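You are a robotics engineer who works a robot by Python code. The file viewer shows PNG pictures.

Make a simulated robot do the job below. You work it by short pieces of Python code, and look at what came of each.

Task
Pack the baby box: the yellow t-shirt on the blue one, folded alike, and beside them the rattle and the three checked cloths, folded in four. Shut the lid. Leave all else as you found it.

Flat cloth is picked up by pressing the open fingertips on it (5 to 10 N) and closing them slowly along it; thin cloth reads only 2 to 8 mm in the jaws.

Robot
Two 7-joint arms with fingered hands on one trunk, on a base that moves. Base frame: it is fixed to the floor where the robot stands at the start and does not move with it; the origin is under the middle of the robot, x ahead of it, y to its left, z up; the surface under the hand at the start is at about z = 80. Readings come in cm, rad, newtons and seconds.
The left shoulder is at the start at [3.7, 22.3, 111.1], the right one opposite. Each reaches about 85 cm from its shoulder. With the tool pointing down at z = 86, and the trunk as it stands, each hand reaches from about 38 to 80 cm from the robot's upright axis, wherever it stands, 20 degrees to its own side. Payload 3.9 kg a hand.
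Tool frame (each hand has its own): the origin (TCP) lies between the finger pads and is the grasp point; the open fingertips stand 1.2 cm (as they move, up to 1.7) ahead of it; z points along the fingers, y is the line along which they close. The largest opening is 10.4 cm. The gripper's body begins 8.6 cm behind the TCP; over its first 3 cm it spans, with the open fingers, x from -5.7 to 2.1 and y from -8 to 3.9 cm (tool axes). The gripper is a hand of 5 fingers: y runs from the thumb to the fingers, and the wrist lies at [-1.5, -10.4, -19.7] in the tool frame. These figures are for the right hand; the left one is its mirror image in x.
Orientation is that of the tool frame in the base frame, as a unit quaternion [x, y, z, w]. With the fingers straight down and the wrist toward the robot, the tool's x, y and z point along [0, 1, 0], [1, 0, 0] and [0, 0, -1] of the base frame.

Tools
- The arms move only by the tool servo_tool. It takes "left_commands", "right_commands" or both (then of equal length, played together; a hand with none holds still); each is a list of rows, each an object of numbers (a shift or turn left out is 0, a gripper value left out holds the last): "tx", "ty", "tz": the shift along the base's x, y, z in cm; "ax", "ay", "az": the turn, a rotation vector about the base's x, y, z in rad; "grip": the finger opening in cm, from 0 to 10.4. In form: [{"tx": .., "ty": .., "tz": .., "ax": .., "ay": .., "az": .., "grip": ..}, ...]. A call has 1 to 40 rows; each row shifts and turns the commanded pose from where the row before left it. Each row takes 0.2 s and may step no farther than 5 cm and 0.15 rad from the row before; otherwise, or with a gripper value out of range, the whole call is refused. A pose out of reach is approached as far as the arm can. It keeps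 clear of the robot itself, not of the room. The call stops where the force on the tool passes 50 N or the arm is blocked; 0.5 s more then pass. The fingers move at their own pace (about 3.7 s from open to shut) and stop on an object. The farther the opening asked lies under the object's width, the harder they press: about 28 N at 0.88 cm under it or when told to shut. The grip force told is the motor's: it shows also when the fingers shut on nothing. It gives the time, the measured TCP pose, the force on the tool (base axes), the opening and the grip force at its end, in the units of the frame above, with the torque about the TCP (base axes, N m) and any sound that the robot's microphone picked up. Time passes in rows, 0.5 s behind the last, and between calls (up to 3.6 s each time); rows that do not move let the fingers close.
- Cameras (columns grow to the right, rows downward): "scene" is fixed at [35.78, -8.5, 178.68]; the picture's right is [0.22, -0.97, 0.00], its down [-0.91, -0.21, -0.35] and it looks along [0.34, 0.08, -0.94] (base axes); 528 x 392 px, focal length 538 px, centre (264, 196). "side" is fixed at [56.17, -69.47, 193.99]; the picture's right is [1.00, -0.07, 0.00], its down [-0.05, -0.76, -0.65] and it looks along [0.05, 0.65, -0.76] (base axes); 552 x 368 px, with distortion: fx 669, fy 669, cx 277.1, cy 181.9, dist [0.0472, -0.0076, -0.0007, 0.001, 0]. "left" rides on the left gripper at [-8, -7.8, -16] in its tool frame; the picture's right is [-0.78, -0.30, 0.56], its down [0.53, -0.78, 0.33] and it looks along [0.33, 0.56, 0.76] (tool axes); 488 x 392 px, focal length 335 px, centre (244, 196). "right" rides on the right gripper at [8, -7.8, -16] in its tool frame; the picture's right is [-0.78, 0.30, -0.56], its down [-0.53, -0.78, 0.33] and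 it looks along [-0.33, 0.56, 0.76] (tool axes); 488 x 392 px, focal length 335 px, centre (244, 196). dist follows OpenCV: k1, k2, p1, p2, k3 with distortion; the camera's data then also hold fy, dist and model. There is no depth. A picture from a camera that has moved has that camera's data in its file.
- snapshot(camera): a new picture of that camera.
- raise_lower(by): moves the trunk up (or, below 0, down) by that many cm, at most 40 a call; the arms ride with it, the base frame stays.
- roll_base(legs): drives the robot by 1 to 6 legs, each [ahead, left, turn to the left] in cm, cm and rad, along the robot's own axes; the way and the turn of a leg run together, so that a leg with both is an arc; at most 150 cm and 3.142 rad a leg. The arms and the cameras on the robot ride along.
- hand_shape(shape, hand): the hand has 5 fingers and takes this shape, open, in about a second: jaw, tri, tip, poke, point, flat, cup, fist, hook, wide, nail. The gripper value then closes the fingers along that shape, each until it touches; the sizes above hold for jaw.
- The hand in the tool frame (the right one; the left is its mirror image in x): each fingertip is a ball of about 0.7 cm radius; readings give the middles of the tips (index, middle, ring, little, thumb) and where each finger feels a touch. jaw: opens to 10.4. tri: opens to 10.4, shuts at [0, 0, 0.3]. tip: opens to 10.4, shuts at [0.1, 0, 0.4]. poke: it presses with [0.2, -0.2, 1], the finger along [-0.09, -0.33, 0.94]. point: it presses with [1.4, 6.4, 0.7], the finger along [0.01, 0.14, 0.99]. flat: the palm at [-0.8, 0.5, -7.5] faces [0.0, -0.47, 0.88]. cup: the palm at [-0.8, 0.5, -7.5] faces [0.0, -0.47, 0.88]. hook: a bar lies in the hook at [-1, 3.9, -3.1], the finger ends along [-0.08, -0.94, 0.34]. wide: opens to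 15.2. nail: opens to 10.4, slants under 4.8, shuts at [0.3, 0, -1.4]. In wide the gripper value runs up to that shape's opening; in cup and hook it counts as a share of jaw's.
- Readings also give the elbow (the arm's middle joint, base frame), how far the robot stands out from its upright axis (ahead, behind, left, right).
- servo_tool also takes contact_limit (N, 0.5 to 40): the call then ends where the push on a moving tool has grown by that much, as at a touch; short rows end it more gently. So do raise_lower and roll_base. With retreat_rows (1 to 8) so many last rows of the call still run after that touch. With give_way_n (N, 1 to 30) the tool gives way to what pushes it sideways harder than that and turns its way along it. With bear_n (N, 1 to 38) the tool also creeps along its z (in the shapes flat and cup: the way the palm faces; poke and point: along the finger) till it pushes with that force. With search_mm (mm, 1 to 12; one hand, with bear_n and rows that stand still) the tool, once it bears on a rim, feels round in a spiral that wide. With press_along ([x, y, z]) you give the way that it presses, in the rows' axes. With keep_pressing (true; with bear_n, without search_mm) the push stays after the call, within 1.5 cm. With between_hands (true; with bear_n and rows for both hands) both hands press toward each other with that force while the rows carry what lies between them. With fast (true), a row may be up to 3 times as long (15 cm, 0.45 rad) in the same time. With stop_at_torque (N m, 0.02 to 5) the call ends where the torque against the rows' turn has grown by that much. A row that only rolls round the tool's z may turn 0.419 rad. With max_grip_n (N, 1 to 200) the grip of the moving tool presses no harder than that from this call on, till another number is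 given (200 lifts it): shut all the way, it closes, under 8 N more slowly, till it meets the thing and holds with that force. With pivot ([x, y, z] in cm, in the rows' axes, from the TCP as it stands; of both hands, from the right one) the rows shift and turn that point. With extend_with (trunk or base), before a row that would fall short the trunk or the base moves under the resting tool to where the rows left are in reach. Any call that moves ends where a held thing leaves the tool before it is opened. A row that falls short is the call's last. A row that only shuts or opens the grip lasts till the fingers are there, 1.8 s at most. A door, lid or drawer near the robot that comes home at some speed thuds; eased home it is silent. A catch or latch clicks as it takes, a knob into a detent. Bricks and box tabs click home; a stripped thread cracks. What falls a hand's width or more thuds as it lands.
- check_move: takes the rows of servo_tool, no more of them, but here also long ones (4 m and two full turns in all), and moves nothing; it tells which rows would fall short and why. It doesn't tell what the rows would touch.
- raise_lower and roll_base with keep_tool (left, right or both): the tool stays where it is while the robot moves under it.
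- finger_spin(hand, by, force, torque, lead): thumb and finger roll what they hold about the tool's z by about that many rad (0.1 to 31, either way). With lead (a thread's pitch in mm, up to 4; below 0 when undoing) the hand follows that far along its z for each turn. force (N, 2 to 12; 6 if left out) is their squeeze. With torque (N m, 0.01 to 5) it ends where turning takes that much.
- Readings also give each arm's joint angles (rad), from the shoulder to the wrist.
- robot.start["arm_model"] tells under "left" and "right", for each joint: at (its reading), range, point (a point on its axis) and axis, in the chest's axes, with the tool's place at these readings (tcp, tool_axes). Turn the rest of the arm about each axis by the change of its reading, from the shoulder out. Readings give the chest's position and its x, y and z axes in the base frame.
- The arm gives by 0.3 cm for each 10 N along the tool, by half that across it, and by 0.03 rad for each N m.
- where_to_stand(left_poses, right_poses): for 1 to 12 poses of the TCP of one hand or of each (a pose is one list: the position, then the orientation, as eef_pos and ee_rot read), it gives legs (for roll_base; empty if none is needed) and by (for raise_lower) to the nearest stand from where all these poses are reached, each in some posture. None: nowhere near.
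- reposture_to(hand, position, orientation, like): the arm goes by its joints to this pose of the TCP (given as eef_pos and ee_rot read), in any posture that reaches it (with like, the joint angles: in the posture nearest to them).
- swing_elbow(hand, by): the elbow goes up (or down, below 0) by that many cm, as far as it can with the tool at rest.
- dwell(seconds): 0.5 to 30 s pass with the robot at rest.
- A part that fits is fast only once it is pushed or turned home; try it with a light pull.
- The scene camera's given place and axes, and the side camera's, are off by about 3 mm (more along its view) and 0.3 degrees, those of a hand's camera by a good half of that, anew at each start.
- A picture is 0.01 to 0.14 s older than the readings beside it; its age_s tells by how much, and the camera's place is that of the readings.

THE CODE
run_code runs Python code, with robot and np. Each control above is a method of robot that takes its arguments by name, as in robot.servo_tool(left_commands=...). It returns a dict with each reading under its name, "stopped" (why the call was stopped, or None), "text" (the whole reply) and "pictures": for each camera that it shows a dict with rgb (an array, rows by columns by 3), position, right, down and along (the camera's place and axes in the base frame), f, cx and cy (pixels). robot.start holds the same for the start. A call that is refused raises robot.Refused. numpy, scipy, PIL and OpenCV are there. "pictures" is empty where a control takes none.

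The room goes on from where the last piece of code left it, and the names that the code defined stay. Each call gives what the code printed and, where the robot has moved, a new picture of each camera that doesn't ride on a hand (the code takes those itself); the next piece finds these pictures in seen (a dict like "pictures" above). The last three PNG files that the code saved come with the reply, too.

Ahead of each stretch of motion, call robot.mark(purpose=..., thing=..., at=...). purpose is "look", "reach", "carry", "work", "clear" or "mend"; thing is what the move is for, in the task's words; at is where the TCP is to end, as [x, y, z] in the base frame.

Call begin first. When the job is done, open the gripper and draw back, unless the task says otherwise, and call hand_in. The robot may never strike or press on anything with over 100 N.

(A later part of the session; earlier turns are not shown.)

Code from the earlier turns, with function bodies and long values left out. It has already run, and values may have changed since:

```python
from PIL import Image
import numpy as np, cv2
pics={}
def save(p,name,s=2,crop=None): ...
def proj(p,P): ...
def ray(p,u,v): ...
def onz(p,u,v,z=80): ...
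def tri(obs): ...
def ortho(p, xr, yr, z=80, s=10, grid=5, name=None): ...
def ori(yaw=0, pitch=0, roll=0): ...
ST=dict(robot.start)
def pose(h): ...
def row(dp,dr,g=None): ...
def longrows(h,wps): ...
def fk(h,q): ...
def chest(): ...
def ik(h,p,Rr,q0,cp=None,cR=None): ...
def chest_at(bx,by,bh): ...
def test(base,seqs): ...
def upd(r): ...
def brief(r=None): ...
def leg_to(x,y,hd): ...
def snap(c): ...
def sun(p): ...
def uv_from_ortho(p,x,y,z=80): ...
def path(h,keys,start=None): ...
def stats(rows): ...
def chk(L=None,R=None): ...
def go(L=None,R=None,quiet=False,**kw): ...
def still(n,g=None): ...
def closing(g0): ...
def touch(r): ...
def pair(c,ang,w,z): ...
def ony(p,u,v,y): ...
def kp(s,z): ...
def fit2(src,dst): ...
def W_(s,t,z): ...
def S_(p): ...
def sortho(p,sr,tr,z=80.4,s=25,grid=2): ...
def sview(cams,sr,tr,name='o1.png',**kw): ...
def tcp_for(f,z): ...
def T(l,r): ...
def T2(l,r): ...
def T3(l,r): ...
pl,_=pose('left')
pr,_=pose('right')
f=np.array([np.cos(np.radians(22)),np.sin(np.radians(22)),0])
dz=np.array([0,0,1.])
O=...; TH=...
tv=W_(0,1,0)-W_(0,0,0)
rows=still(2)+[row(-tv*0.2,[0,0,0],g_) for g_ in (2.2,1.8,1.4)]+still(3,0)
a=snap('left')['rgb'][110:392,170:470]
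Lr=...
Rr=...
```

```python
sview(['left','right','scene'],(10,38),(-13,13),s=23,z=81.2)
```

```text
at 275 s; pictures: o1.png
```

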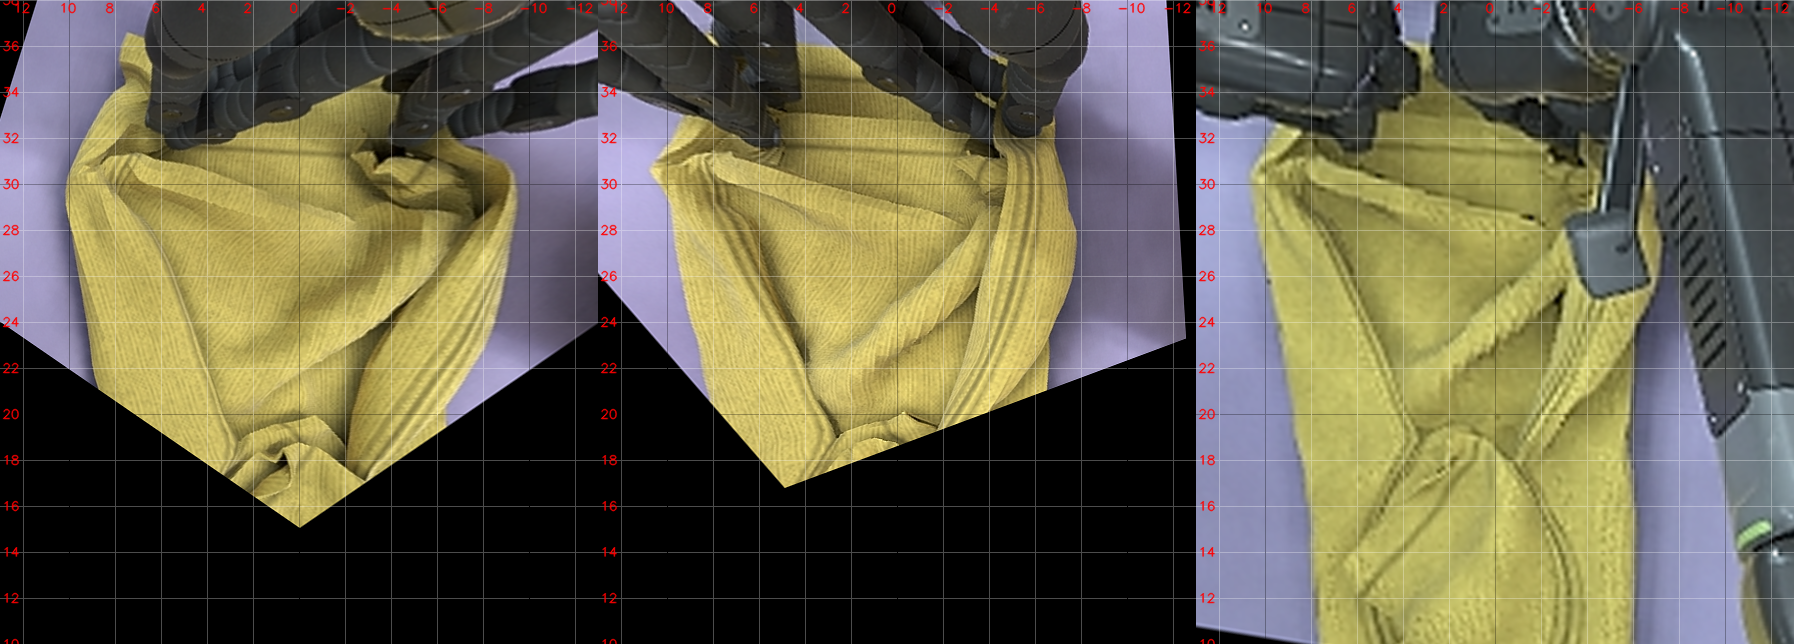

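```python
Lr=path('left',[(3,None,None,2.0),(6,W_(32.2,7.0,85),None,3.4),(11,W_(29.0,11.5,88),ori(-68,5),3.4),(25,None)])
Rr=path('right',[(5,None),(10,W_(33.0,-2.8,82.6),ori(97,-8)),(13,W_(33.0,-2.6,82.5),ori(97,-3),2.4),(18,W_(32.6,0.6,82.4),ori(97,0),2.4),(21,W_(32,-1,86.5),ori(95,0),2.4),(25,W_(31,-8,90),ori(85,0),2.4)])
if chk(Lr,Rr):
    r=go(Lr,Rr)
    for c in pics: snap(c)
    sview(['left','right','scene'],(10,38),(-13,13),s=23,z=81.2);save(pics['right'],'r.png')
```

```text
L (25, np.float64(1.67), np.float64(0.032))
R (25, np.float64(2.43), np.float64(0.044))
['every row is in reach']
t=282.0 stopped=None
left: p=[44.04, 39.88, 88.08] F=[-0.2, 0.0, 0.1] gap=3.45 gf=0.0 q=[1.19, 0.7, -0.93, 1.43, 1.66, -1.29, -0.78]
right: p=[53.26, 22.51, 90.02] F=[-0.3, 0.5, 0.0] gap=2.42 gf=0.0 q=[1.55, 0.3, -1.38, 0.98, 1.82, -1.14, -0.76]
at 282 s; pictures: scene, side, o1.png, r.png
```

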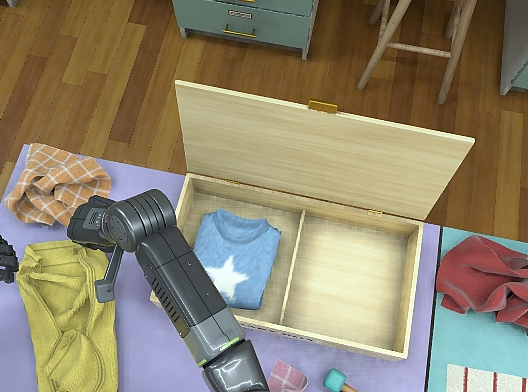

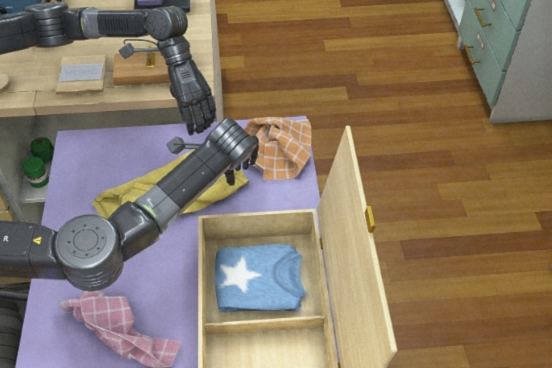

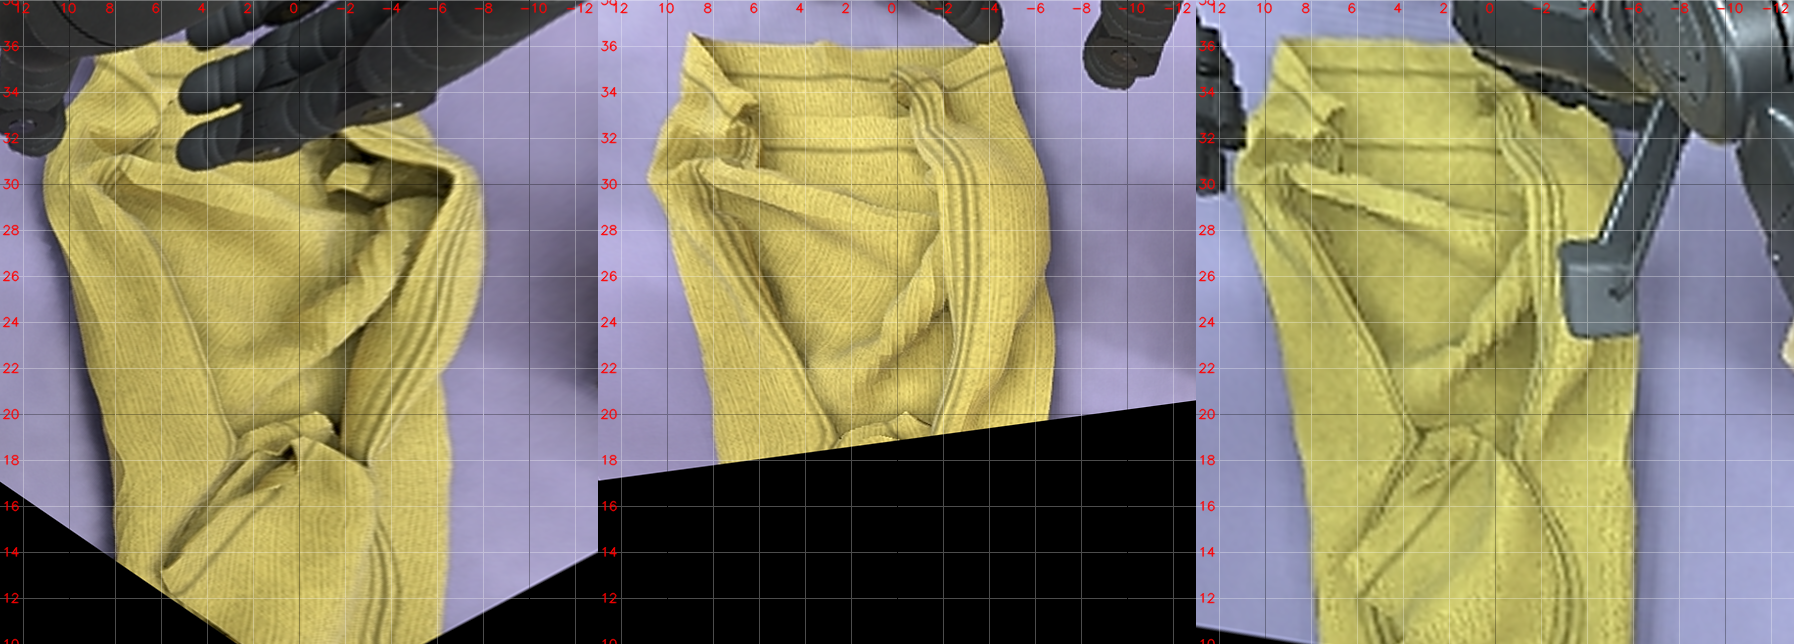

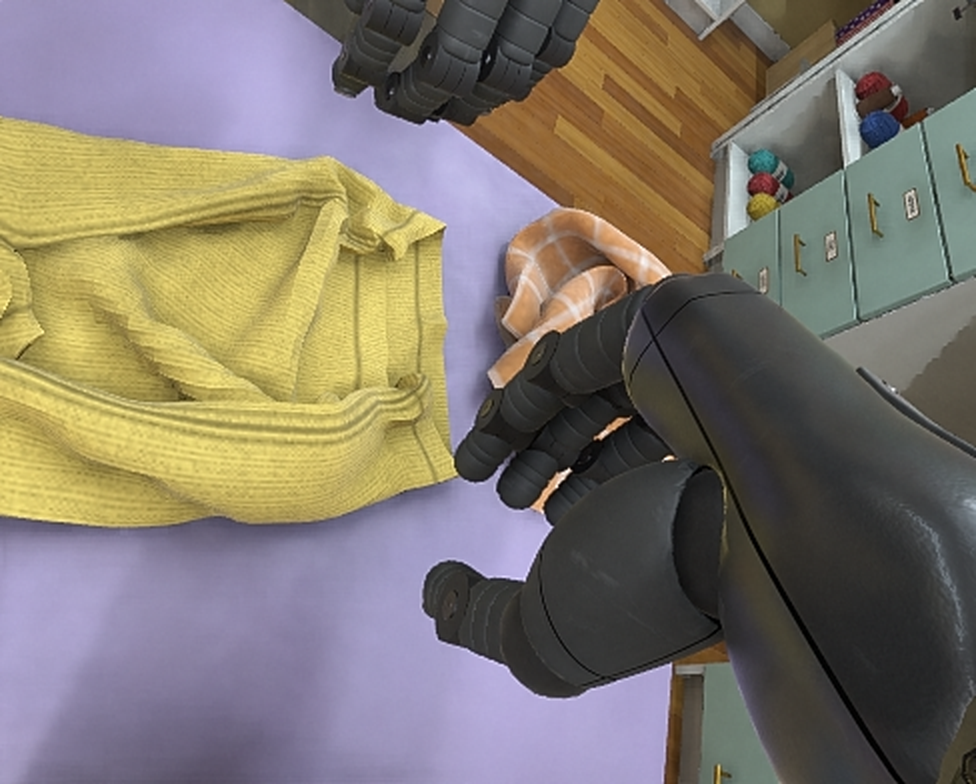

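```python
Lr=path('left',[(4,W_(29.8,9.2,84.5),ori(-68,2),3.6),(7,W_(29.8,8.9,82.1),ori(-68,3),3.6)])
r=go(Lr,quiet=True)
r=go(still(4),bear_n=6,quiet=True);a=snap('left')['rgb'][110:392,170:470]
r=go(closing(3.6),bear_n=6,max_grip_n=15);print(ST['left_fingertips']);b=snap('left')['rgb'][110:392,170:470]
Lr=path('left',[(4,W_(30,8.2,83.2),ori(-68,0)),(8,W_(30.2,6.3,83.8),ori(-68,-8)),(12,W_(30.3,4.8,82.9),ori(-68,-15))])
if chk(Lr): r=go(Lr)
for c in pics: snap(c)
save(np.hstack([a,b,pics['left']['rgb'][110:392,170:470]]),'p.png',1.8)
sview(['left','right','scene'],(10,38),(-13,13),s=23,z=81.2)
```

```text
t=288.6 stopped=None
left: p=[45.86, 37.52, 81.28] F=[-0.4, -0.6, 7.3] gap=0.86 gf=15.4 q=[1.12, 0.59, -0.97, 1.3, 1.58, -1.2, -0.86]
right: p=[53.27, 22.46, 90.0] F=[0.1, 0.7, -0.2] gap=2.42 gf=0.1 q=[1.55, 0.3, -1.38, 0.97, 1.82, -1.14, -0.76]
[[-0.51, 1.25, 0.49], [1.12, 1.09, 0.44], [2.74, 0.83, 0.04], [4.39, 1.01, -1.2], [-0.14, -0.46, 0.08]]
L (12, np.float64(0.62), np.float64(0.035))
['every row is in reach']
t=292.5 stopped=None
left: p=[47.75, 34.18, 82.42] F=[-0.1, -0.2, 0.7] gap=0.77 gf=15.3 q=[1.31, 0.37, -1.14, 1.15, 1.38, -1.39, -0.66]
right: p=[53.32, 22.48, 89.97] F=[-0.1, 0.6, -0.2] gap=2.42 gf=0.0 q=[1.55, 0.3, -1.38, 0.98, 1.82, -1.14, -0.76]
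at 293 s; pictures: scene, side, p.png, o1.png
```

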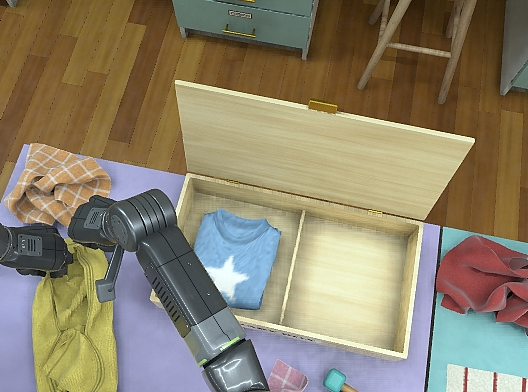

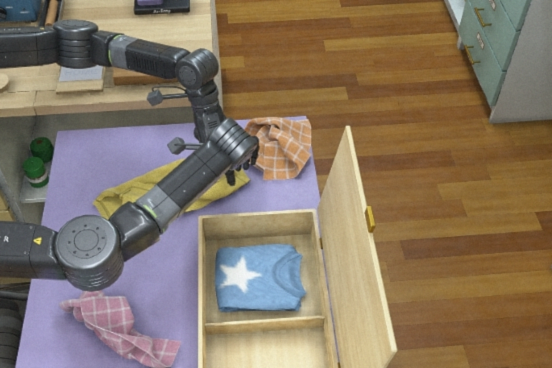

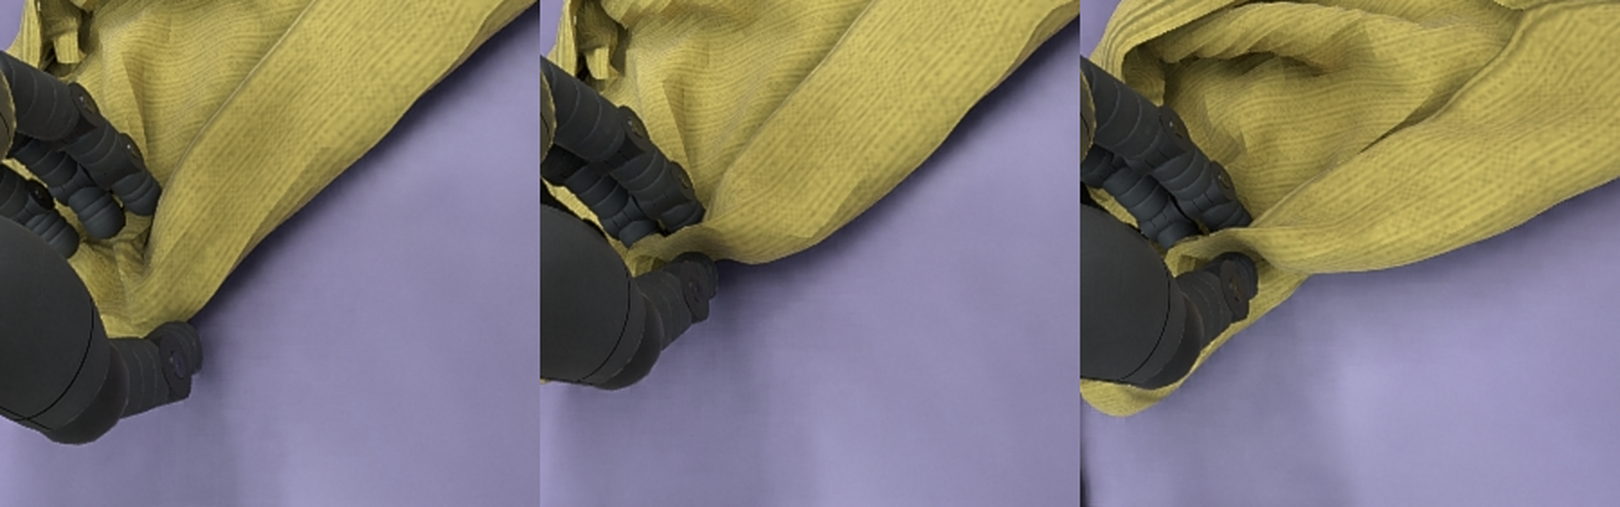

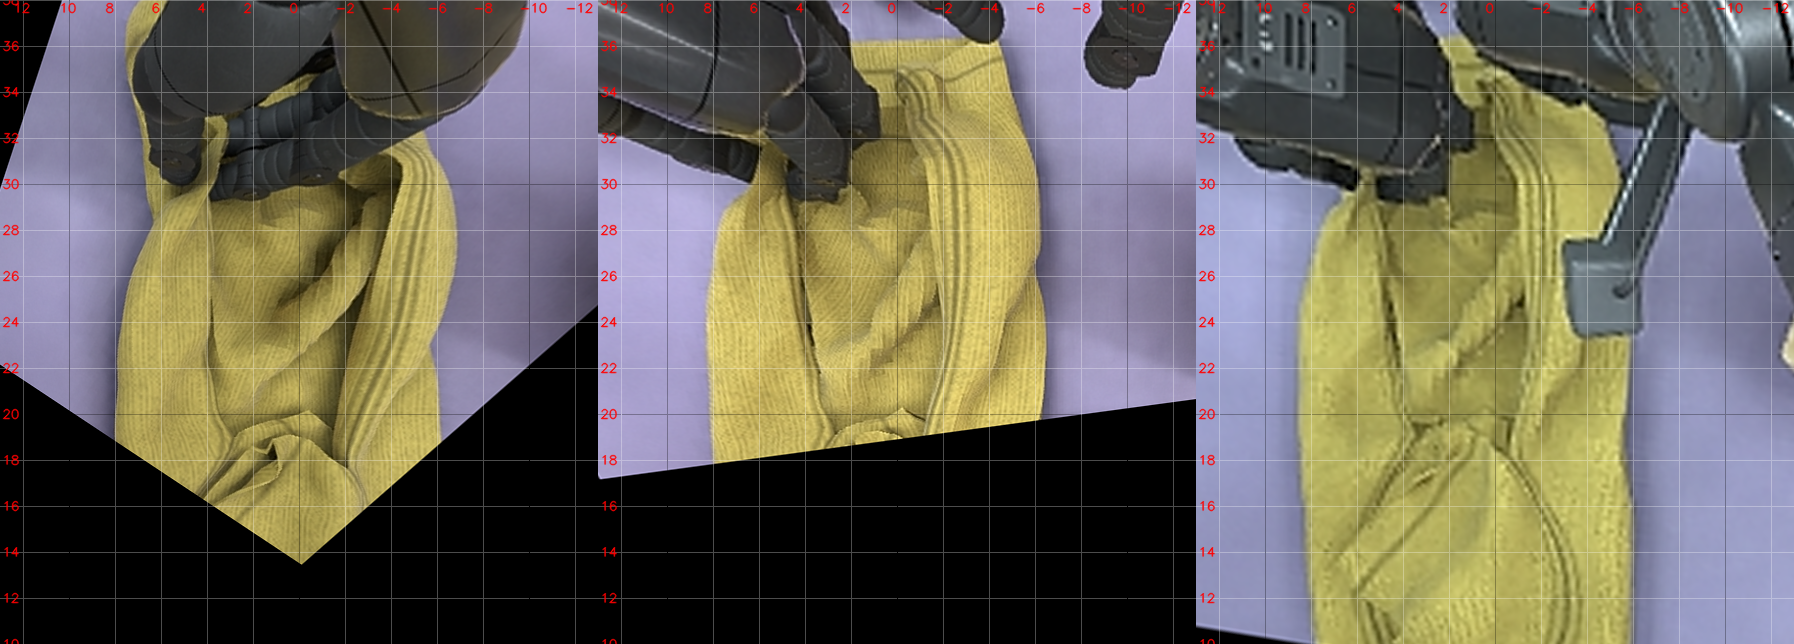

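```python
print(O,TH)
brief()
```

```text
[21.5 18.3] 22.0
t=292.5 stopped=None
left: p=[47.75, 34.18, 82.42] F=[-0.1, -0.2, 0.7] gap=0.77 gf=15.3 q=[1.31, 0.37, -1.14, 1.15, 1.38, -1.39, -0.66]
right: p=[53.32, 22.48, 89.97] F=[-0.1, 0.6, -0.2] gap=2.42 gf=0.0 q=[1.55, 0.3, -1.38, 0.98, 1.82, -1.14, -0.76]
at 293 s; pictures: none, as the robot has not moved
```

```python
for c in ['scene','side','left','right']: snap(c)
sview(['scene','side'],(-4,42),(-16,16),name='o1.png',s=18,z=80.8)
Image.fromarray(np.hstack([np.asarray(pics['left']['rgb']),np.asarray(pics['right']['rgb'])]).astype(np.uint8)).resize((1464,588),Image.LANCZOS).save('h.png')
save(pics['side'],'side.png',2.5)
```

```text
at 293 s; pictures: o1.png, h.png, side.png
```

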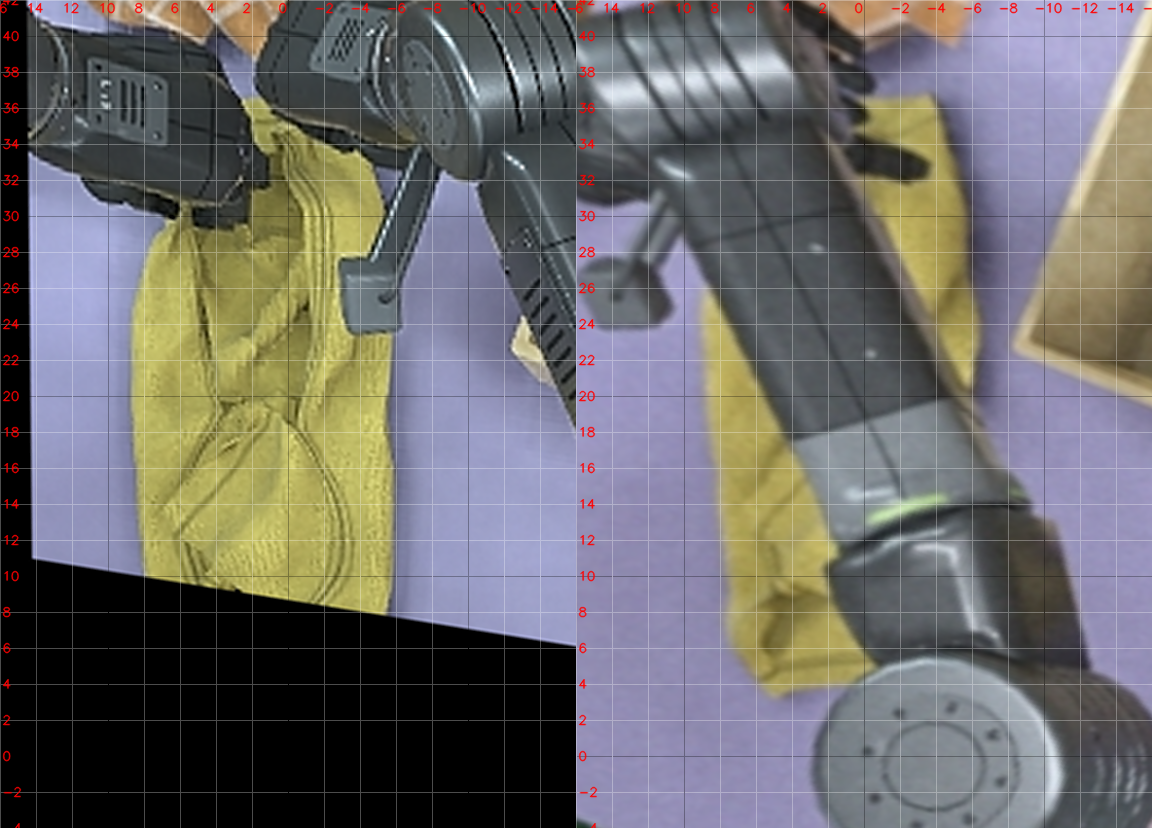

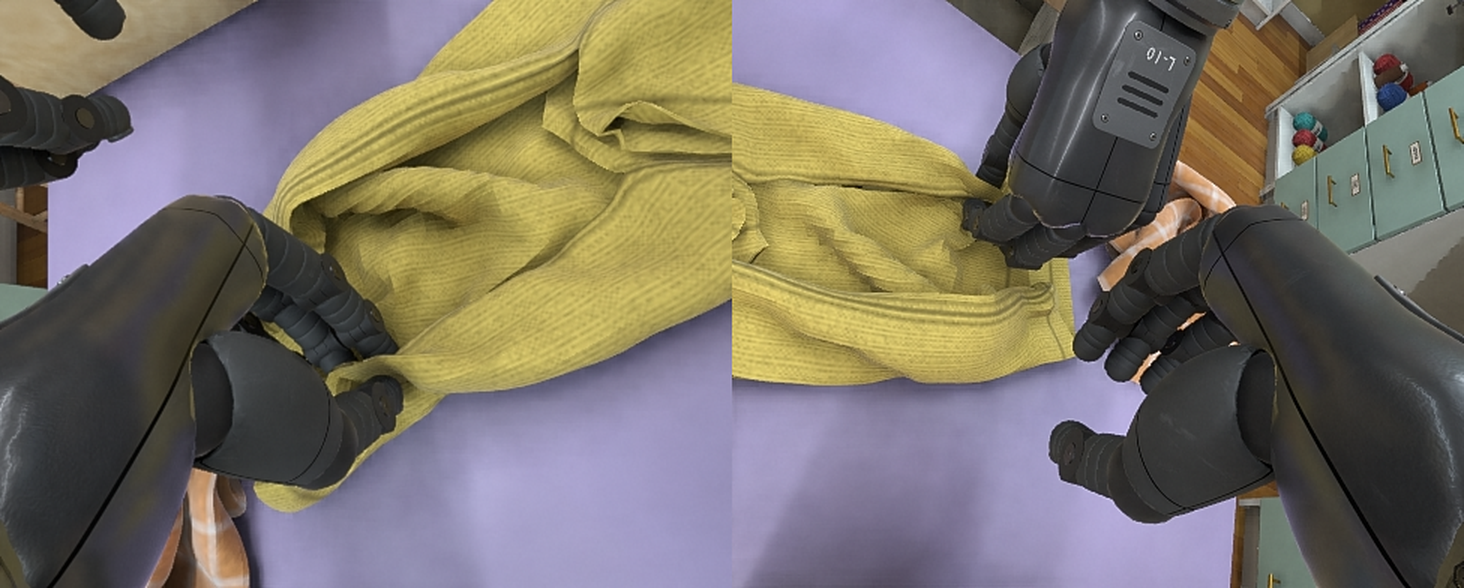

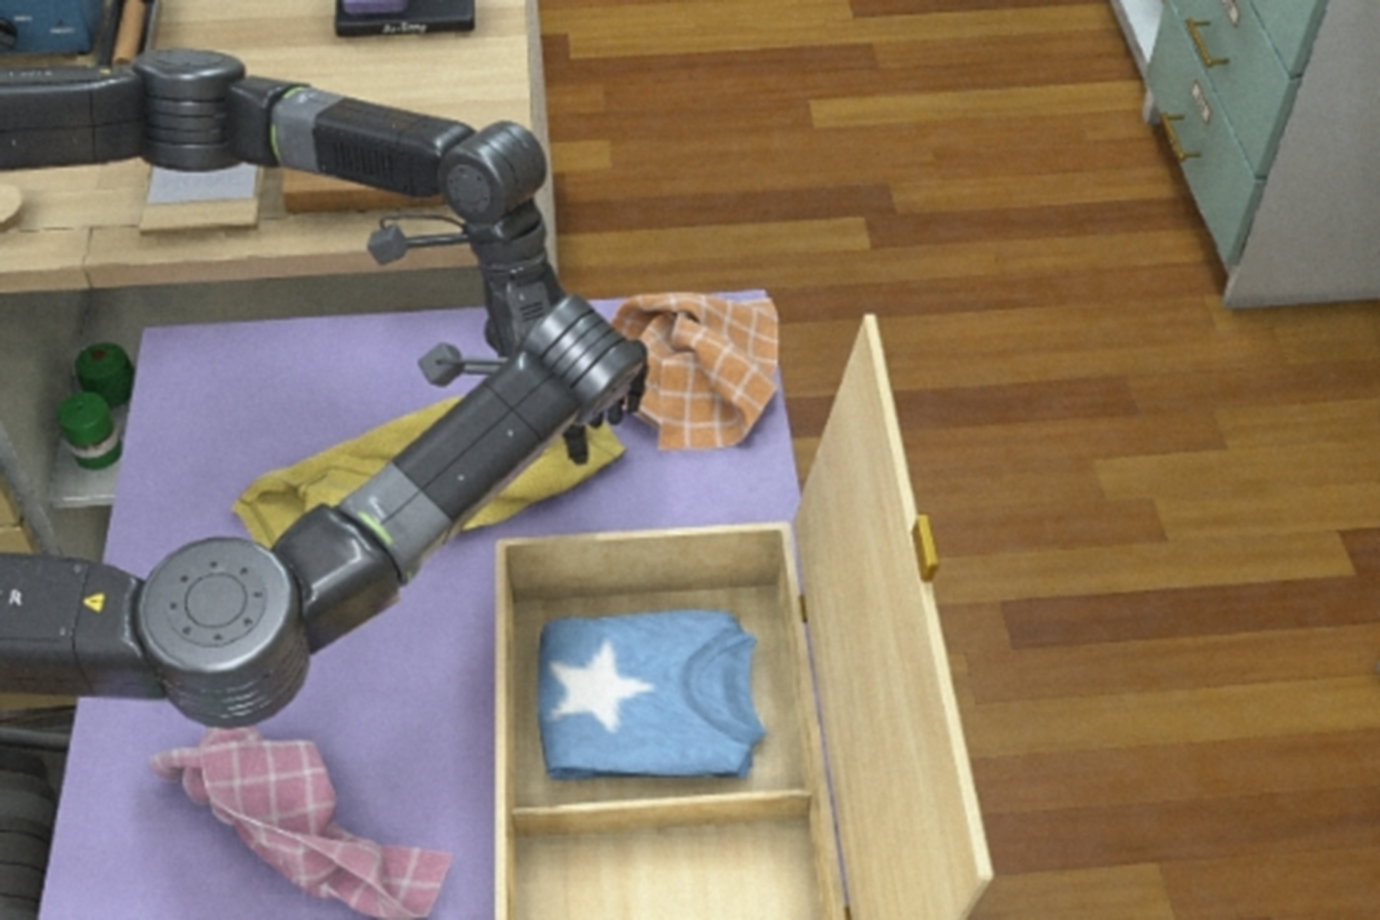

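```python
pl,rl=pose('left');pr,rr=pose('right')
L=path('left',[(2,pl,rl,2.4),(5,W_(30.5,3.2,82.5),ori(-68,-4),2.4),(8,W_(30.5,1.4,82.6),ori(-68,0),2.4),(11,W_(29.5,1.6,87),ori(-62,0),2.4),(16,W_(23,9,93),ori(-35,0),2.4)])
R=path('right',[(6,W_(26,-12,94),ori(72,0),2.4),(16,W_(19,-12,94),ori(60,0),2.4)])
if chk(L,R):
    robot.mark(purpose='clear',thing='yellow t-shirt',at=W_(23,9,93).round(1).tolist())
    go(L,R)
    for c in ['scene','side','left','right']: snap(c)
    sview(['scene','side'],(-4,42),(-16,16),name='o1.png',s=18,z=80.8)
    Image.fromarray(np.hstack([np.asarray(pics['left']['rgb']),np.asarray(pics['right']['rgb'])]).astype(np.uint8)).resize((1464,588),Image.LANCZOS).save('h.png')
    sview(['left','right'],(-4,42),(-16,16),name='o2.png',s=18,z=80.8)
```

```text
L (16, np.float64(3.08), np.float64(0.094))
R (16, np.float64(1.58), np.float64(0.038))
['every row is in reach']
t=296.6 stopped=None
left: p=[39.46, 35.23, 92.96] F=[0.0, -0.1, 0.2] gap=2.51 gf=0.0 q=[1.24, 0.76, -0.97, 1.92, 1.2, -1.32, 0.26]
right: p=[43.62, 14.25, 94.02] F=[0.3, 0.6, 0.2] gap=2.42 gf=0.1 q=[1.64, 0.77, -1.47, 1.82, 1.47, -1.02, 0.18]
at 297 s; pictures: scene, side, o1.png, h.png, o2.png
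```

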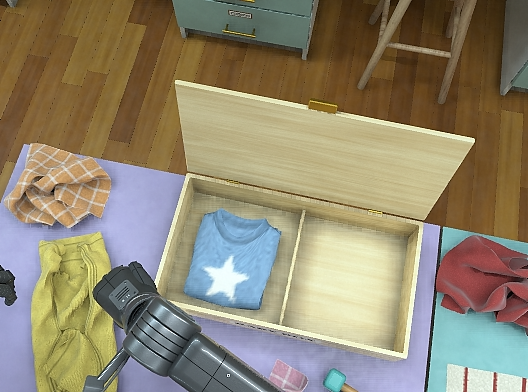

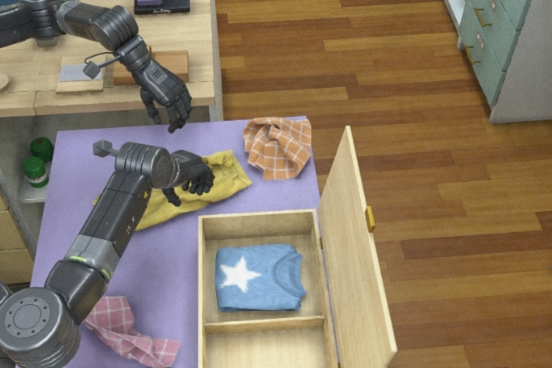

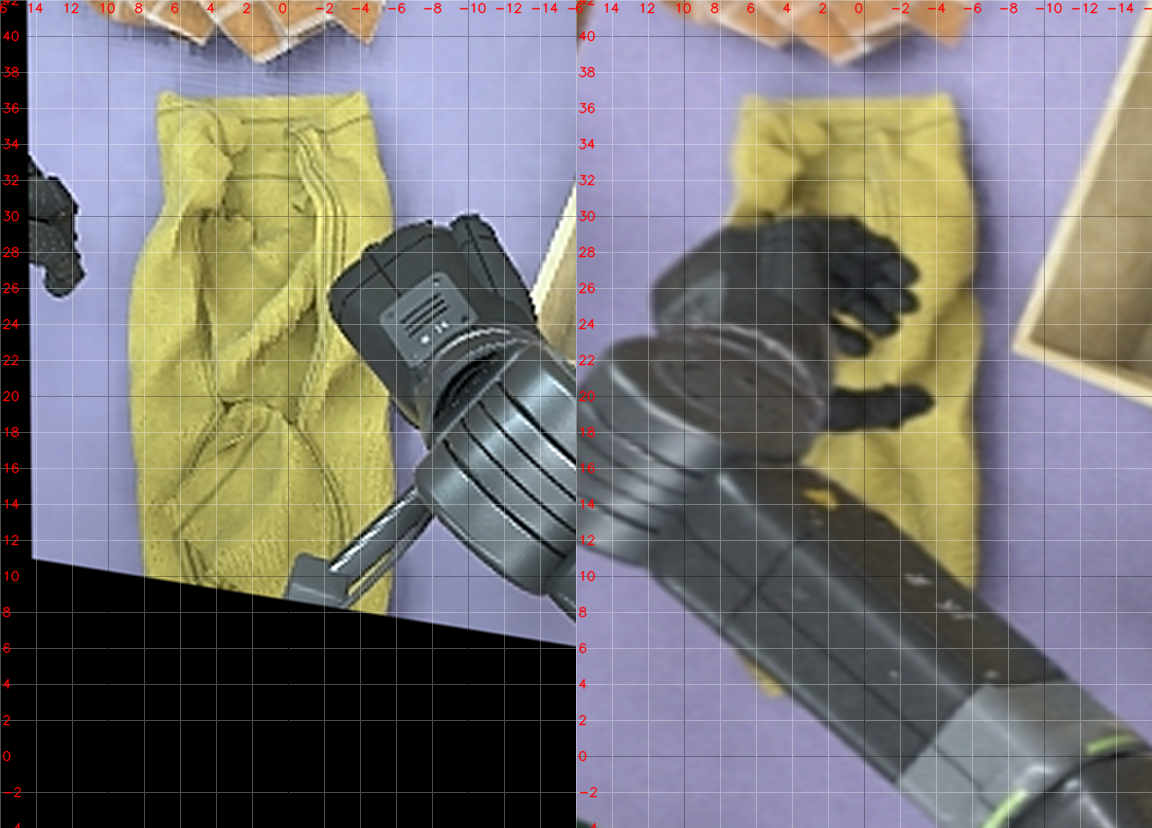

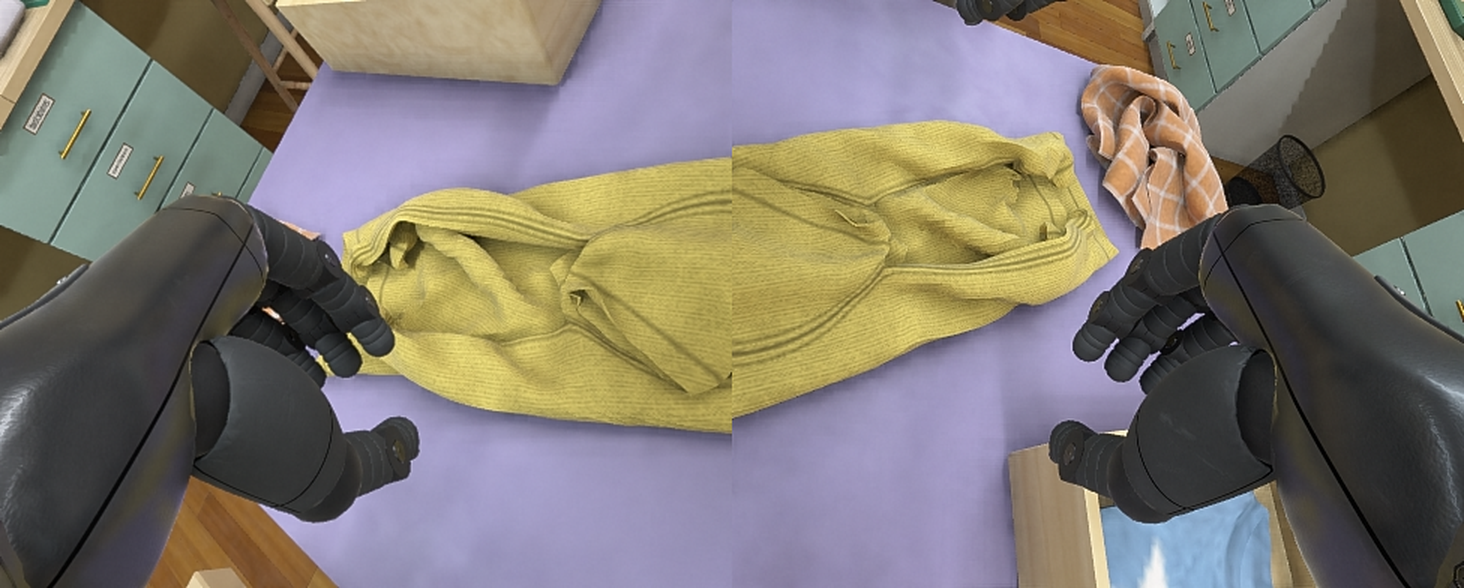

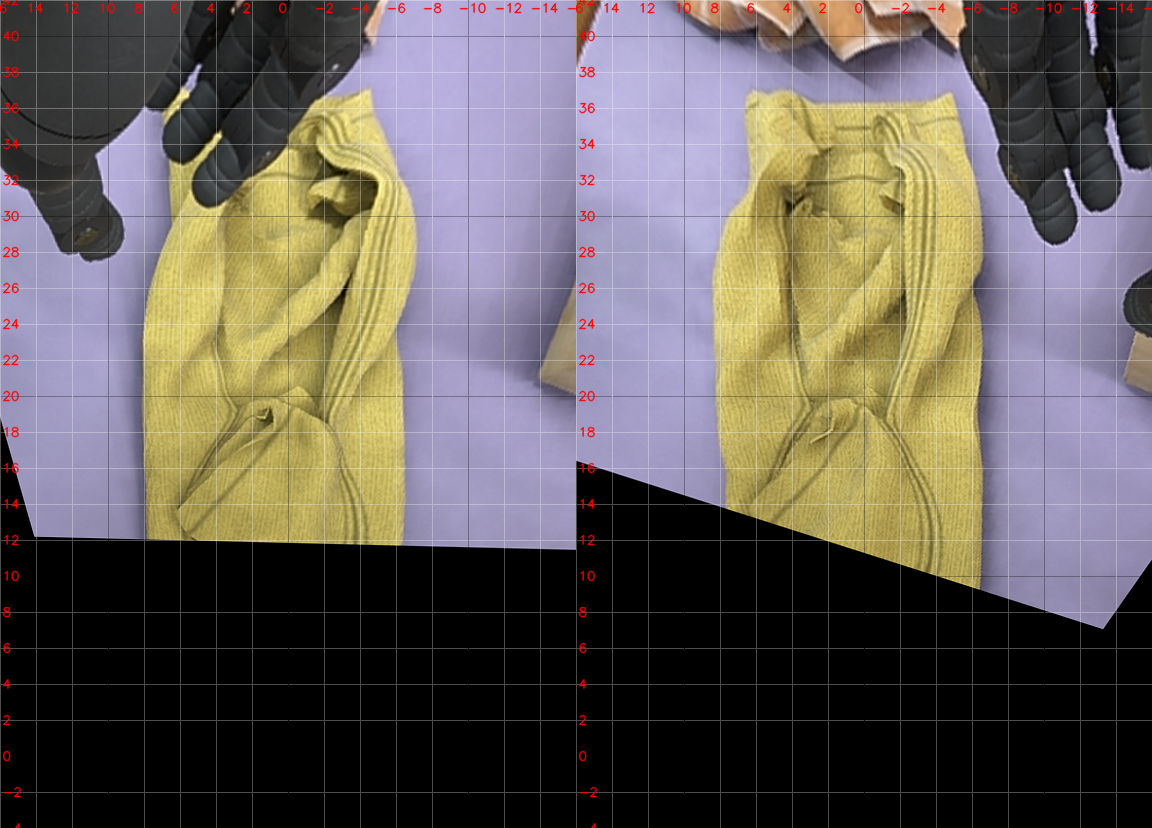

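```python
for (sb,tb,hd) in [(-34,0.8,0.384),(-33,4,0.3),(-35,0.8,0.384)]:
    b=W_(sb,tb,0);cp,cR=chest_at(b[0],b[1],hd)
    print('base',b[:2].round(1),hd)
    for h,t,sg in [('left',5.7,-1),('right',-4.1,1)]:
        q=np.array(ST[h+'_joint angles'])
        for s,z,pt in [(12,92,0),(5.5,81.3,0),(9,90,0),(20,93,0),(30,88,0),(35,83,-10),(39,83,0)]:
            q,e,er,J=ik(h,W_(s,t,z),ori(TH+sg*37,pt),q,cp,cR)
            print(h,s,z,round(e,2),round(er,3),q.round(2),'elbow',J[3].round(0))
print(ST.keys())
```

```text
base [-10.3   6.3] 0.384
left 12 92 0.0 0.0 [ 1.24  0.59 -1.05  2.05  0.98 -1.45  0.62] elbow [  3.  54. 100.]
left 5.5 81.3 0.0 0.0 [ 0.97  0.67 -1.18  2.22  0.66 -1.33  0.74] elbow [-3. 54. 95.]
left 9 90 0.0 0.0 [ 1.17  0.62 -1.06  2.16  0.91 -1.46  0.69] elbow [ 1. 54. 99.]
left 20 93 0.0 0.0 [ 1.3   0.49 -1.02  1.73  1.02 -1.38  0.41] elbow [  6.  52. 102.]
left 30 88 0.0 0.0 [ 1.31  0.33 -1.04  1.23  1.04 -1.17  0.11] elbow [  9.  48. 101.]
left 35 83 0.0 0.0 [ 1.44 -0.01 -1.03  0.46  1.11 -1.14 -0.28] elbow [ 15.  39. 105.]
left 39 83 0.04 0.001 [ 1.49 -0.1  -0.92  0.15  1.21 -0.91 -0.55] elbow [ 16.  36. 107.]
right 12 92 0.0 0.0 [ 1.6   0.68 -1.47  2.05  1.11 -1.16  0.79] elbow [ 33. -21. 110.]
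right 5.5 81.3 0.0 0.0 [ 1.34  0.72 -1.59  2.22  0.71 -1.14  0.99] elbow [ 32. -22. 103.]
right 9 90 0.0 0.0 [ 1.53  0.71 -1.46  2.16  1.01 -1.2   0.87] elbow [ 33. -22. 108.]
right 20 93 0.0 0.0 [ 1.58  0.58 -1.4   1.73  1.2  -1.13  0.54] elbow [ 34. -18. 109.]
right 30 88 0.0 0.0 [ 1.51  0.39 -1.4   1.22  1.27 -0.99  0.2 ] elbow [ 34. -11. 107.]
right 35 83 0.01 0.0 [ 1.5   0.02 -1.34  0.46  1.4  -1.07 -0.25] elbow [ 31.   0. 106.]
right 39 83 0.05 0.001 [ 1.51 -0.09 -1.22  0.14  1.51 -0.89 -0.55] elbow [ 29.   4. 107.]
base [-10.6   9.6] 0.3
left 12 92 0.0 0.0 [ 1.23  0.6  -1.04  2.12  0.93 -1.51  0.74] elbow [  6.  56. 100.]
left 5.5 81.3 0.0 0.0 [ 0.96  0.66 -1.2   2.27  0.59 -1.41  0.86] elbow [ 1. 56. 94.]
left 9 90 0.0 0.0 [ 1.16  0.61 -1.06  2.22  0.86 -1.53  0.81] elbow [ 5. 56. 99.]
left 20 93 0.0 0.0 [ 1.28  0.53 -1.01  1.82  0.98 -1.42  0.53] elbow [  8.  55. 101.]
left 30 88 0.0 0.0 [ 1.28  0.4  -1.04  1.35  0.98 -1.21  0.24] elbow [ 11.  51. 101.]
left 35 83 0.0 0.0 [ 1.37  0.14 -1.05  0.75  1.05 -1.19 -0.07] elbow [ 16.  44. 103.]
left 39 83 0.0 0.0 [ 1.36  0.14 -1.    0.66  1.08 -0.99 -0.18] elbow [ 16.  44. 102.]
right 12 92 0.0 0.0 [ 1.61  0.68 -1.48  2.04  1.15 -1.12  0.71] elbow [ 31. -21. 110.]
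right 5.5 81.3 0.0 0.0 [ 1.34  0.74 -1.59  2.22  0.75 -1.08  0.9 ] elbow [ 29. -23. 103.]
right 9 90 0.0 0.0 [ 1.53  0.71 -1.47  2.15  1.05 -1.16  0.78] elbow [ 30. -22. 108.]
right 20 93 0.0 0.0 [ 1.58  0.56 -1.41  1.71  1.24 -1.11  0.46] elbow [ 32. -17. 109.]
right 30 88 0.0 0.0 [ 1.51  0.35 -1.4   1.2   1.32 -0.98  0.12] elbow [ 32. -10. 107.]
right 35 83 0.01 0.0 [ 1.51 -0.05 -1.33  0.38  1.44 -1.07 -0.35] elbow [ 29.   2. 106.]
right 39 83 0.38 0.008 [ 1.51 -0.13 -1.22  0.13  1.54 -0.89 -0.61] elbow [ 28.   5. 107.]
base [-11.3   5.9] 0.384
left 12 92 0.0 0.0 [ 1.25  0.58 -1.05  2.01  0.98 -1.43  0.6 ] elbow [  2.  53. 101.]
left 5.5 81.3 0.0 0.0 [ 0.98  0.66 -1.18  2.19  0.68 -1.32  0.72] elbow [-3. 53. 95.]
left 9 90 0.0 0.0 [ 1.18  0.61 -1.06  2.12  0.92 -1.44  0.66] elbow [ 1. 53. 99.]
left 20 93 0.0 0.0 [ 1.31  0.48 -1.02  1.68  1.03 -1.37  0.39] elbow [  5.  51. 102.]
left 30 88 0.0 0.0 [ 1.33  0.3  -1.04  1.16  1.05 -1.16  0.07] elbow [  9.  47. 102.]
left 35 83 0.08 0.002 [ 1.51 -0.13 -0.98  0.15  1.14 -1.07 -0.44] elbow [ 16.  35. 107.]
left 39 83 0.73 0.016 [ 1.49 -0.11 -0.9   0.13  1.2  -0.89 -0.56] elbow [ 16.  35. 107.]
right 12 92 0.0 0.0 [ 1.6   0.68 -1.48  2.01  1.12 -1.15  0.77] elbow [ 32. -21. 110.]
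right 5.5 81.3 0.0 0.0 [ 1.35  0.71 -1.59  2.19  0.73 -1.12  0.97] elbow [ 31. -23. 103.]
right 9 90 0.0 0.0 [ 1.53  0.7  -1.47  2.12  1.02 -1.18  0.85] elbow [ 32. -22. 108.]
right 20 93 0.0 0.0 [ 1.58  0.57 -1.41  1.68  1.21 -1.12  0.51] elbow [ 33. -17. 109.]
right 30 88 0.0 0.0 [ 1.51  0.37 -1.4   1.16  1.29 -0.98  0.16] elbow [ 33. -11. 107.]
right 35 83 0.09 0.002 [ 1.53 -0.12 -1.28  0.15  1.44 -1.05 -0.44] elbow [ 28.   4. 107.]
right 39 83 0.74 0.016 [ 1.51 -0.1  -1.2   0.13  1.49 -0.87 -0.56] elbow [ 28.   3. 107.]
dict_keys(['stopped', 'text', 't', 'left_eef_pos', 'left_ee_rot', 'left_ft_force', 'left_torque', 'left_finger_gap', 'left_finger_force', 'left_shape', 'left_fingertips', 'left_joint angles', 'left_elbow', 'right_eef_pos', 'right_ee_rot', 'right_ft_force', 'right_torque', 'right_finger_gap', 'right_finger_force', 'right_shape', 'right_fingertips', 'right_joint angles', 'right_elbow', 'trunk travel left (down, up)', 'robot x, y, heading', 'stands out', 'chest position', 'chest axes', 'pictures', 'arm_model', "left joints allow a turn about the tool's z of", "right joints allow a turn about the tool's z of", 'left_mean force', 'right_mean force', 'right_still pressing with', 'stopped in row 4 (left hand)', 'left_touch', 'right_touch'])
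at 297 s; pictures: none, as the robot has not moved
```

```python
b=W_(-32,0.8,0)
robot.mark(purpose='reach',thing='yellow t-shirt (shoulders)',at=W_(5.5,5.7,81.3).round(1).tolist())
r=upd(robot.roll_base(legs=[leg_to(b[0],b[1],0.384)]));brief(r);print(ST['robot x, y, heading'])
L=path('left',[(10,W_(7,8,91),ori(TH-38,0),2.4)])
R=path('right',[(10,W_(7,-6.5,91),ori(TH+38,0),2.4)])
if chk(L,R):
    go(L,R);print(ST['left_elbow'],ST['right_elbow'])
    for c in ['scene','side','left','right']: snap(c)
    sview(['scene','side'],(-4,42),(-16,16),name='o1.png',s=18,z=80.8)
    Image.fromarray(np.hstack([np.asarray(pics['left']['rgb']),np.asarray(pics['right']['rgb'])]).astype(np.uint8)).resize((1464,588),Image.LANCZOS).save('h.png')
    sview(['left','right'],(-2,22),(-10,12),name='o2.png',s=30,z=80.8)
```

```text
t=298.3 stopped=None
left: p=[32.77, 37.3, 93.08] F=[-0.1, -0.3, 0.3] gap=2.51 gf=0.1 q=[1.24, 0.76, -0.97, 1.92, 1.21, -1.32, 0.26]
right: p=[41.94, 17.93, 94.07] F=[0.3, 0.1, 0.3] gap=2.42 gf=0.0 q=[1.64, 0.77, -1.47, 1.82, 1.47, -1.02, 0.18]
[-8.97, 7.39, 0.395]
L (10, np.float64(1.2), np.float64(0.008))
R (10, np.float64(1.23), np.float64(0.024))
['every row is in reach']
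t=301.2 stopped=None
left: p=[24.95, 28.34, 90.97] F=[-0.1, -0.1, 0.2] gap=2.51 gf=0.0 q=[1.16, 0.71, -1.04, 2.31, 0.96, -1.48, 0.73]
right: p=[30.45, 15.0, 91.02] F=[0.0, 0.5, 0.1] gap=2.42 gf=0.1 q=[1.6, 0.83, -1.52, 2.32, 1.03, -1.18, 0.93]
[0.1, 56.5, 99.9] [33.8, -24.3, 109.9]
at 301 s; pictures: scene, side, o1.png, h.png, o2.png
```

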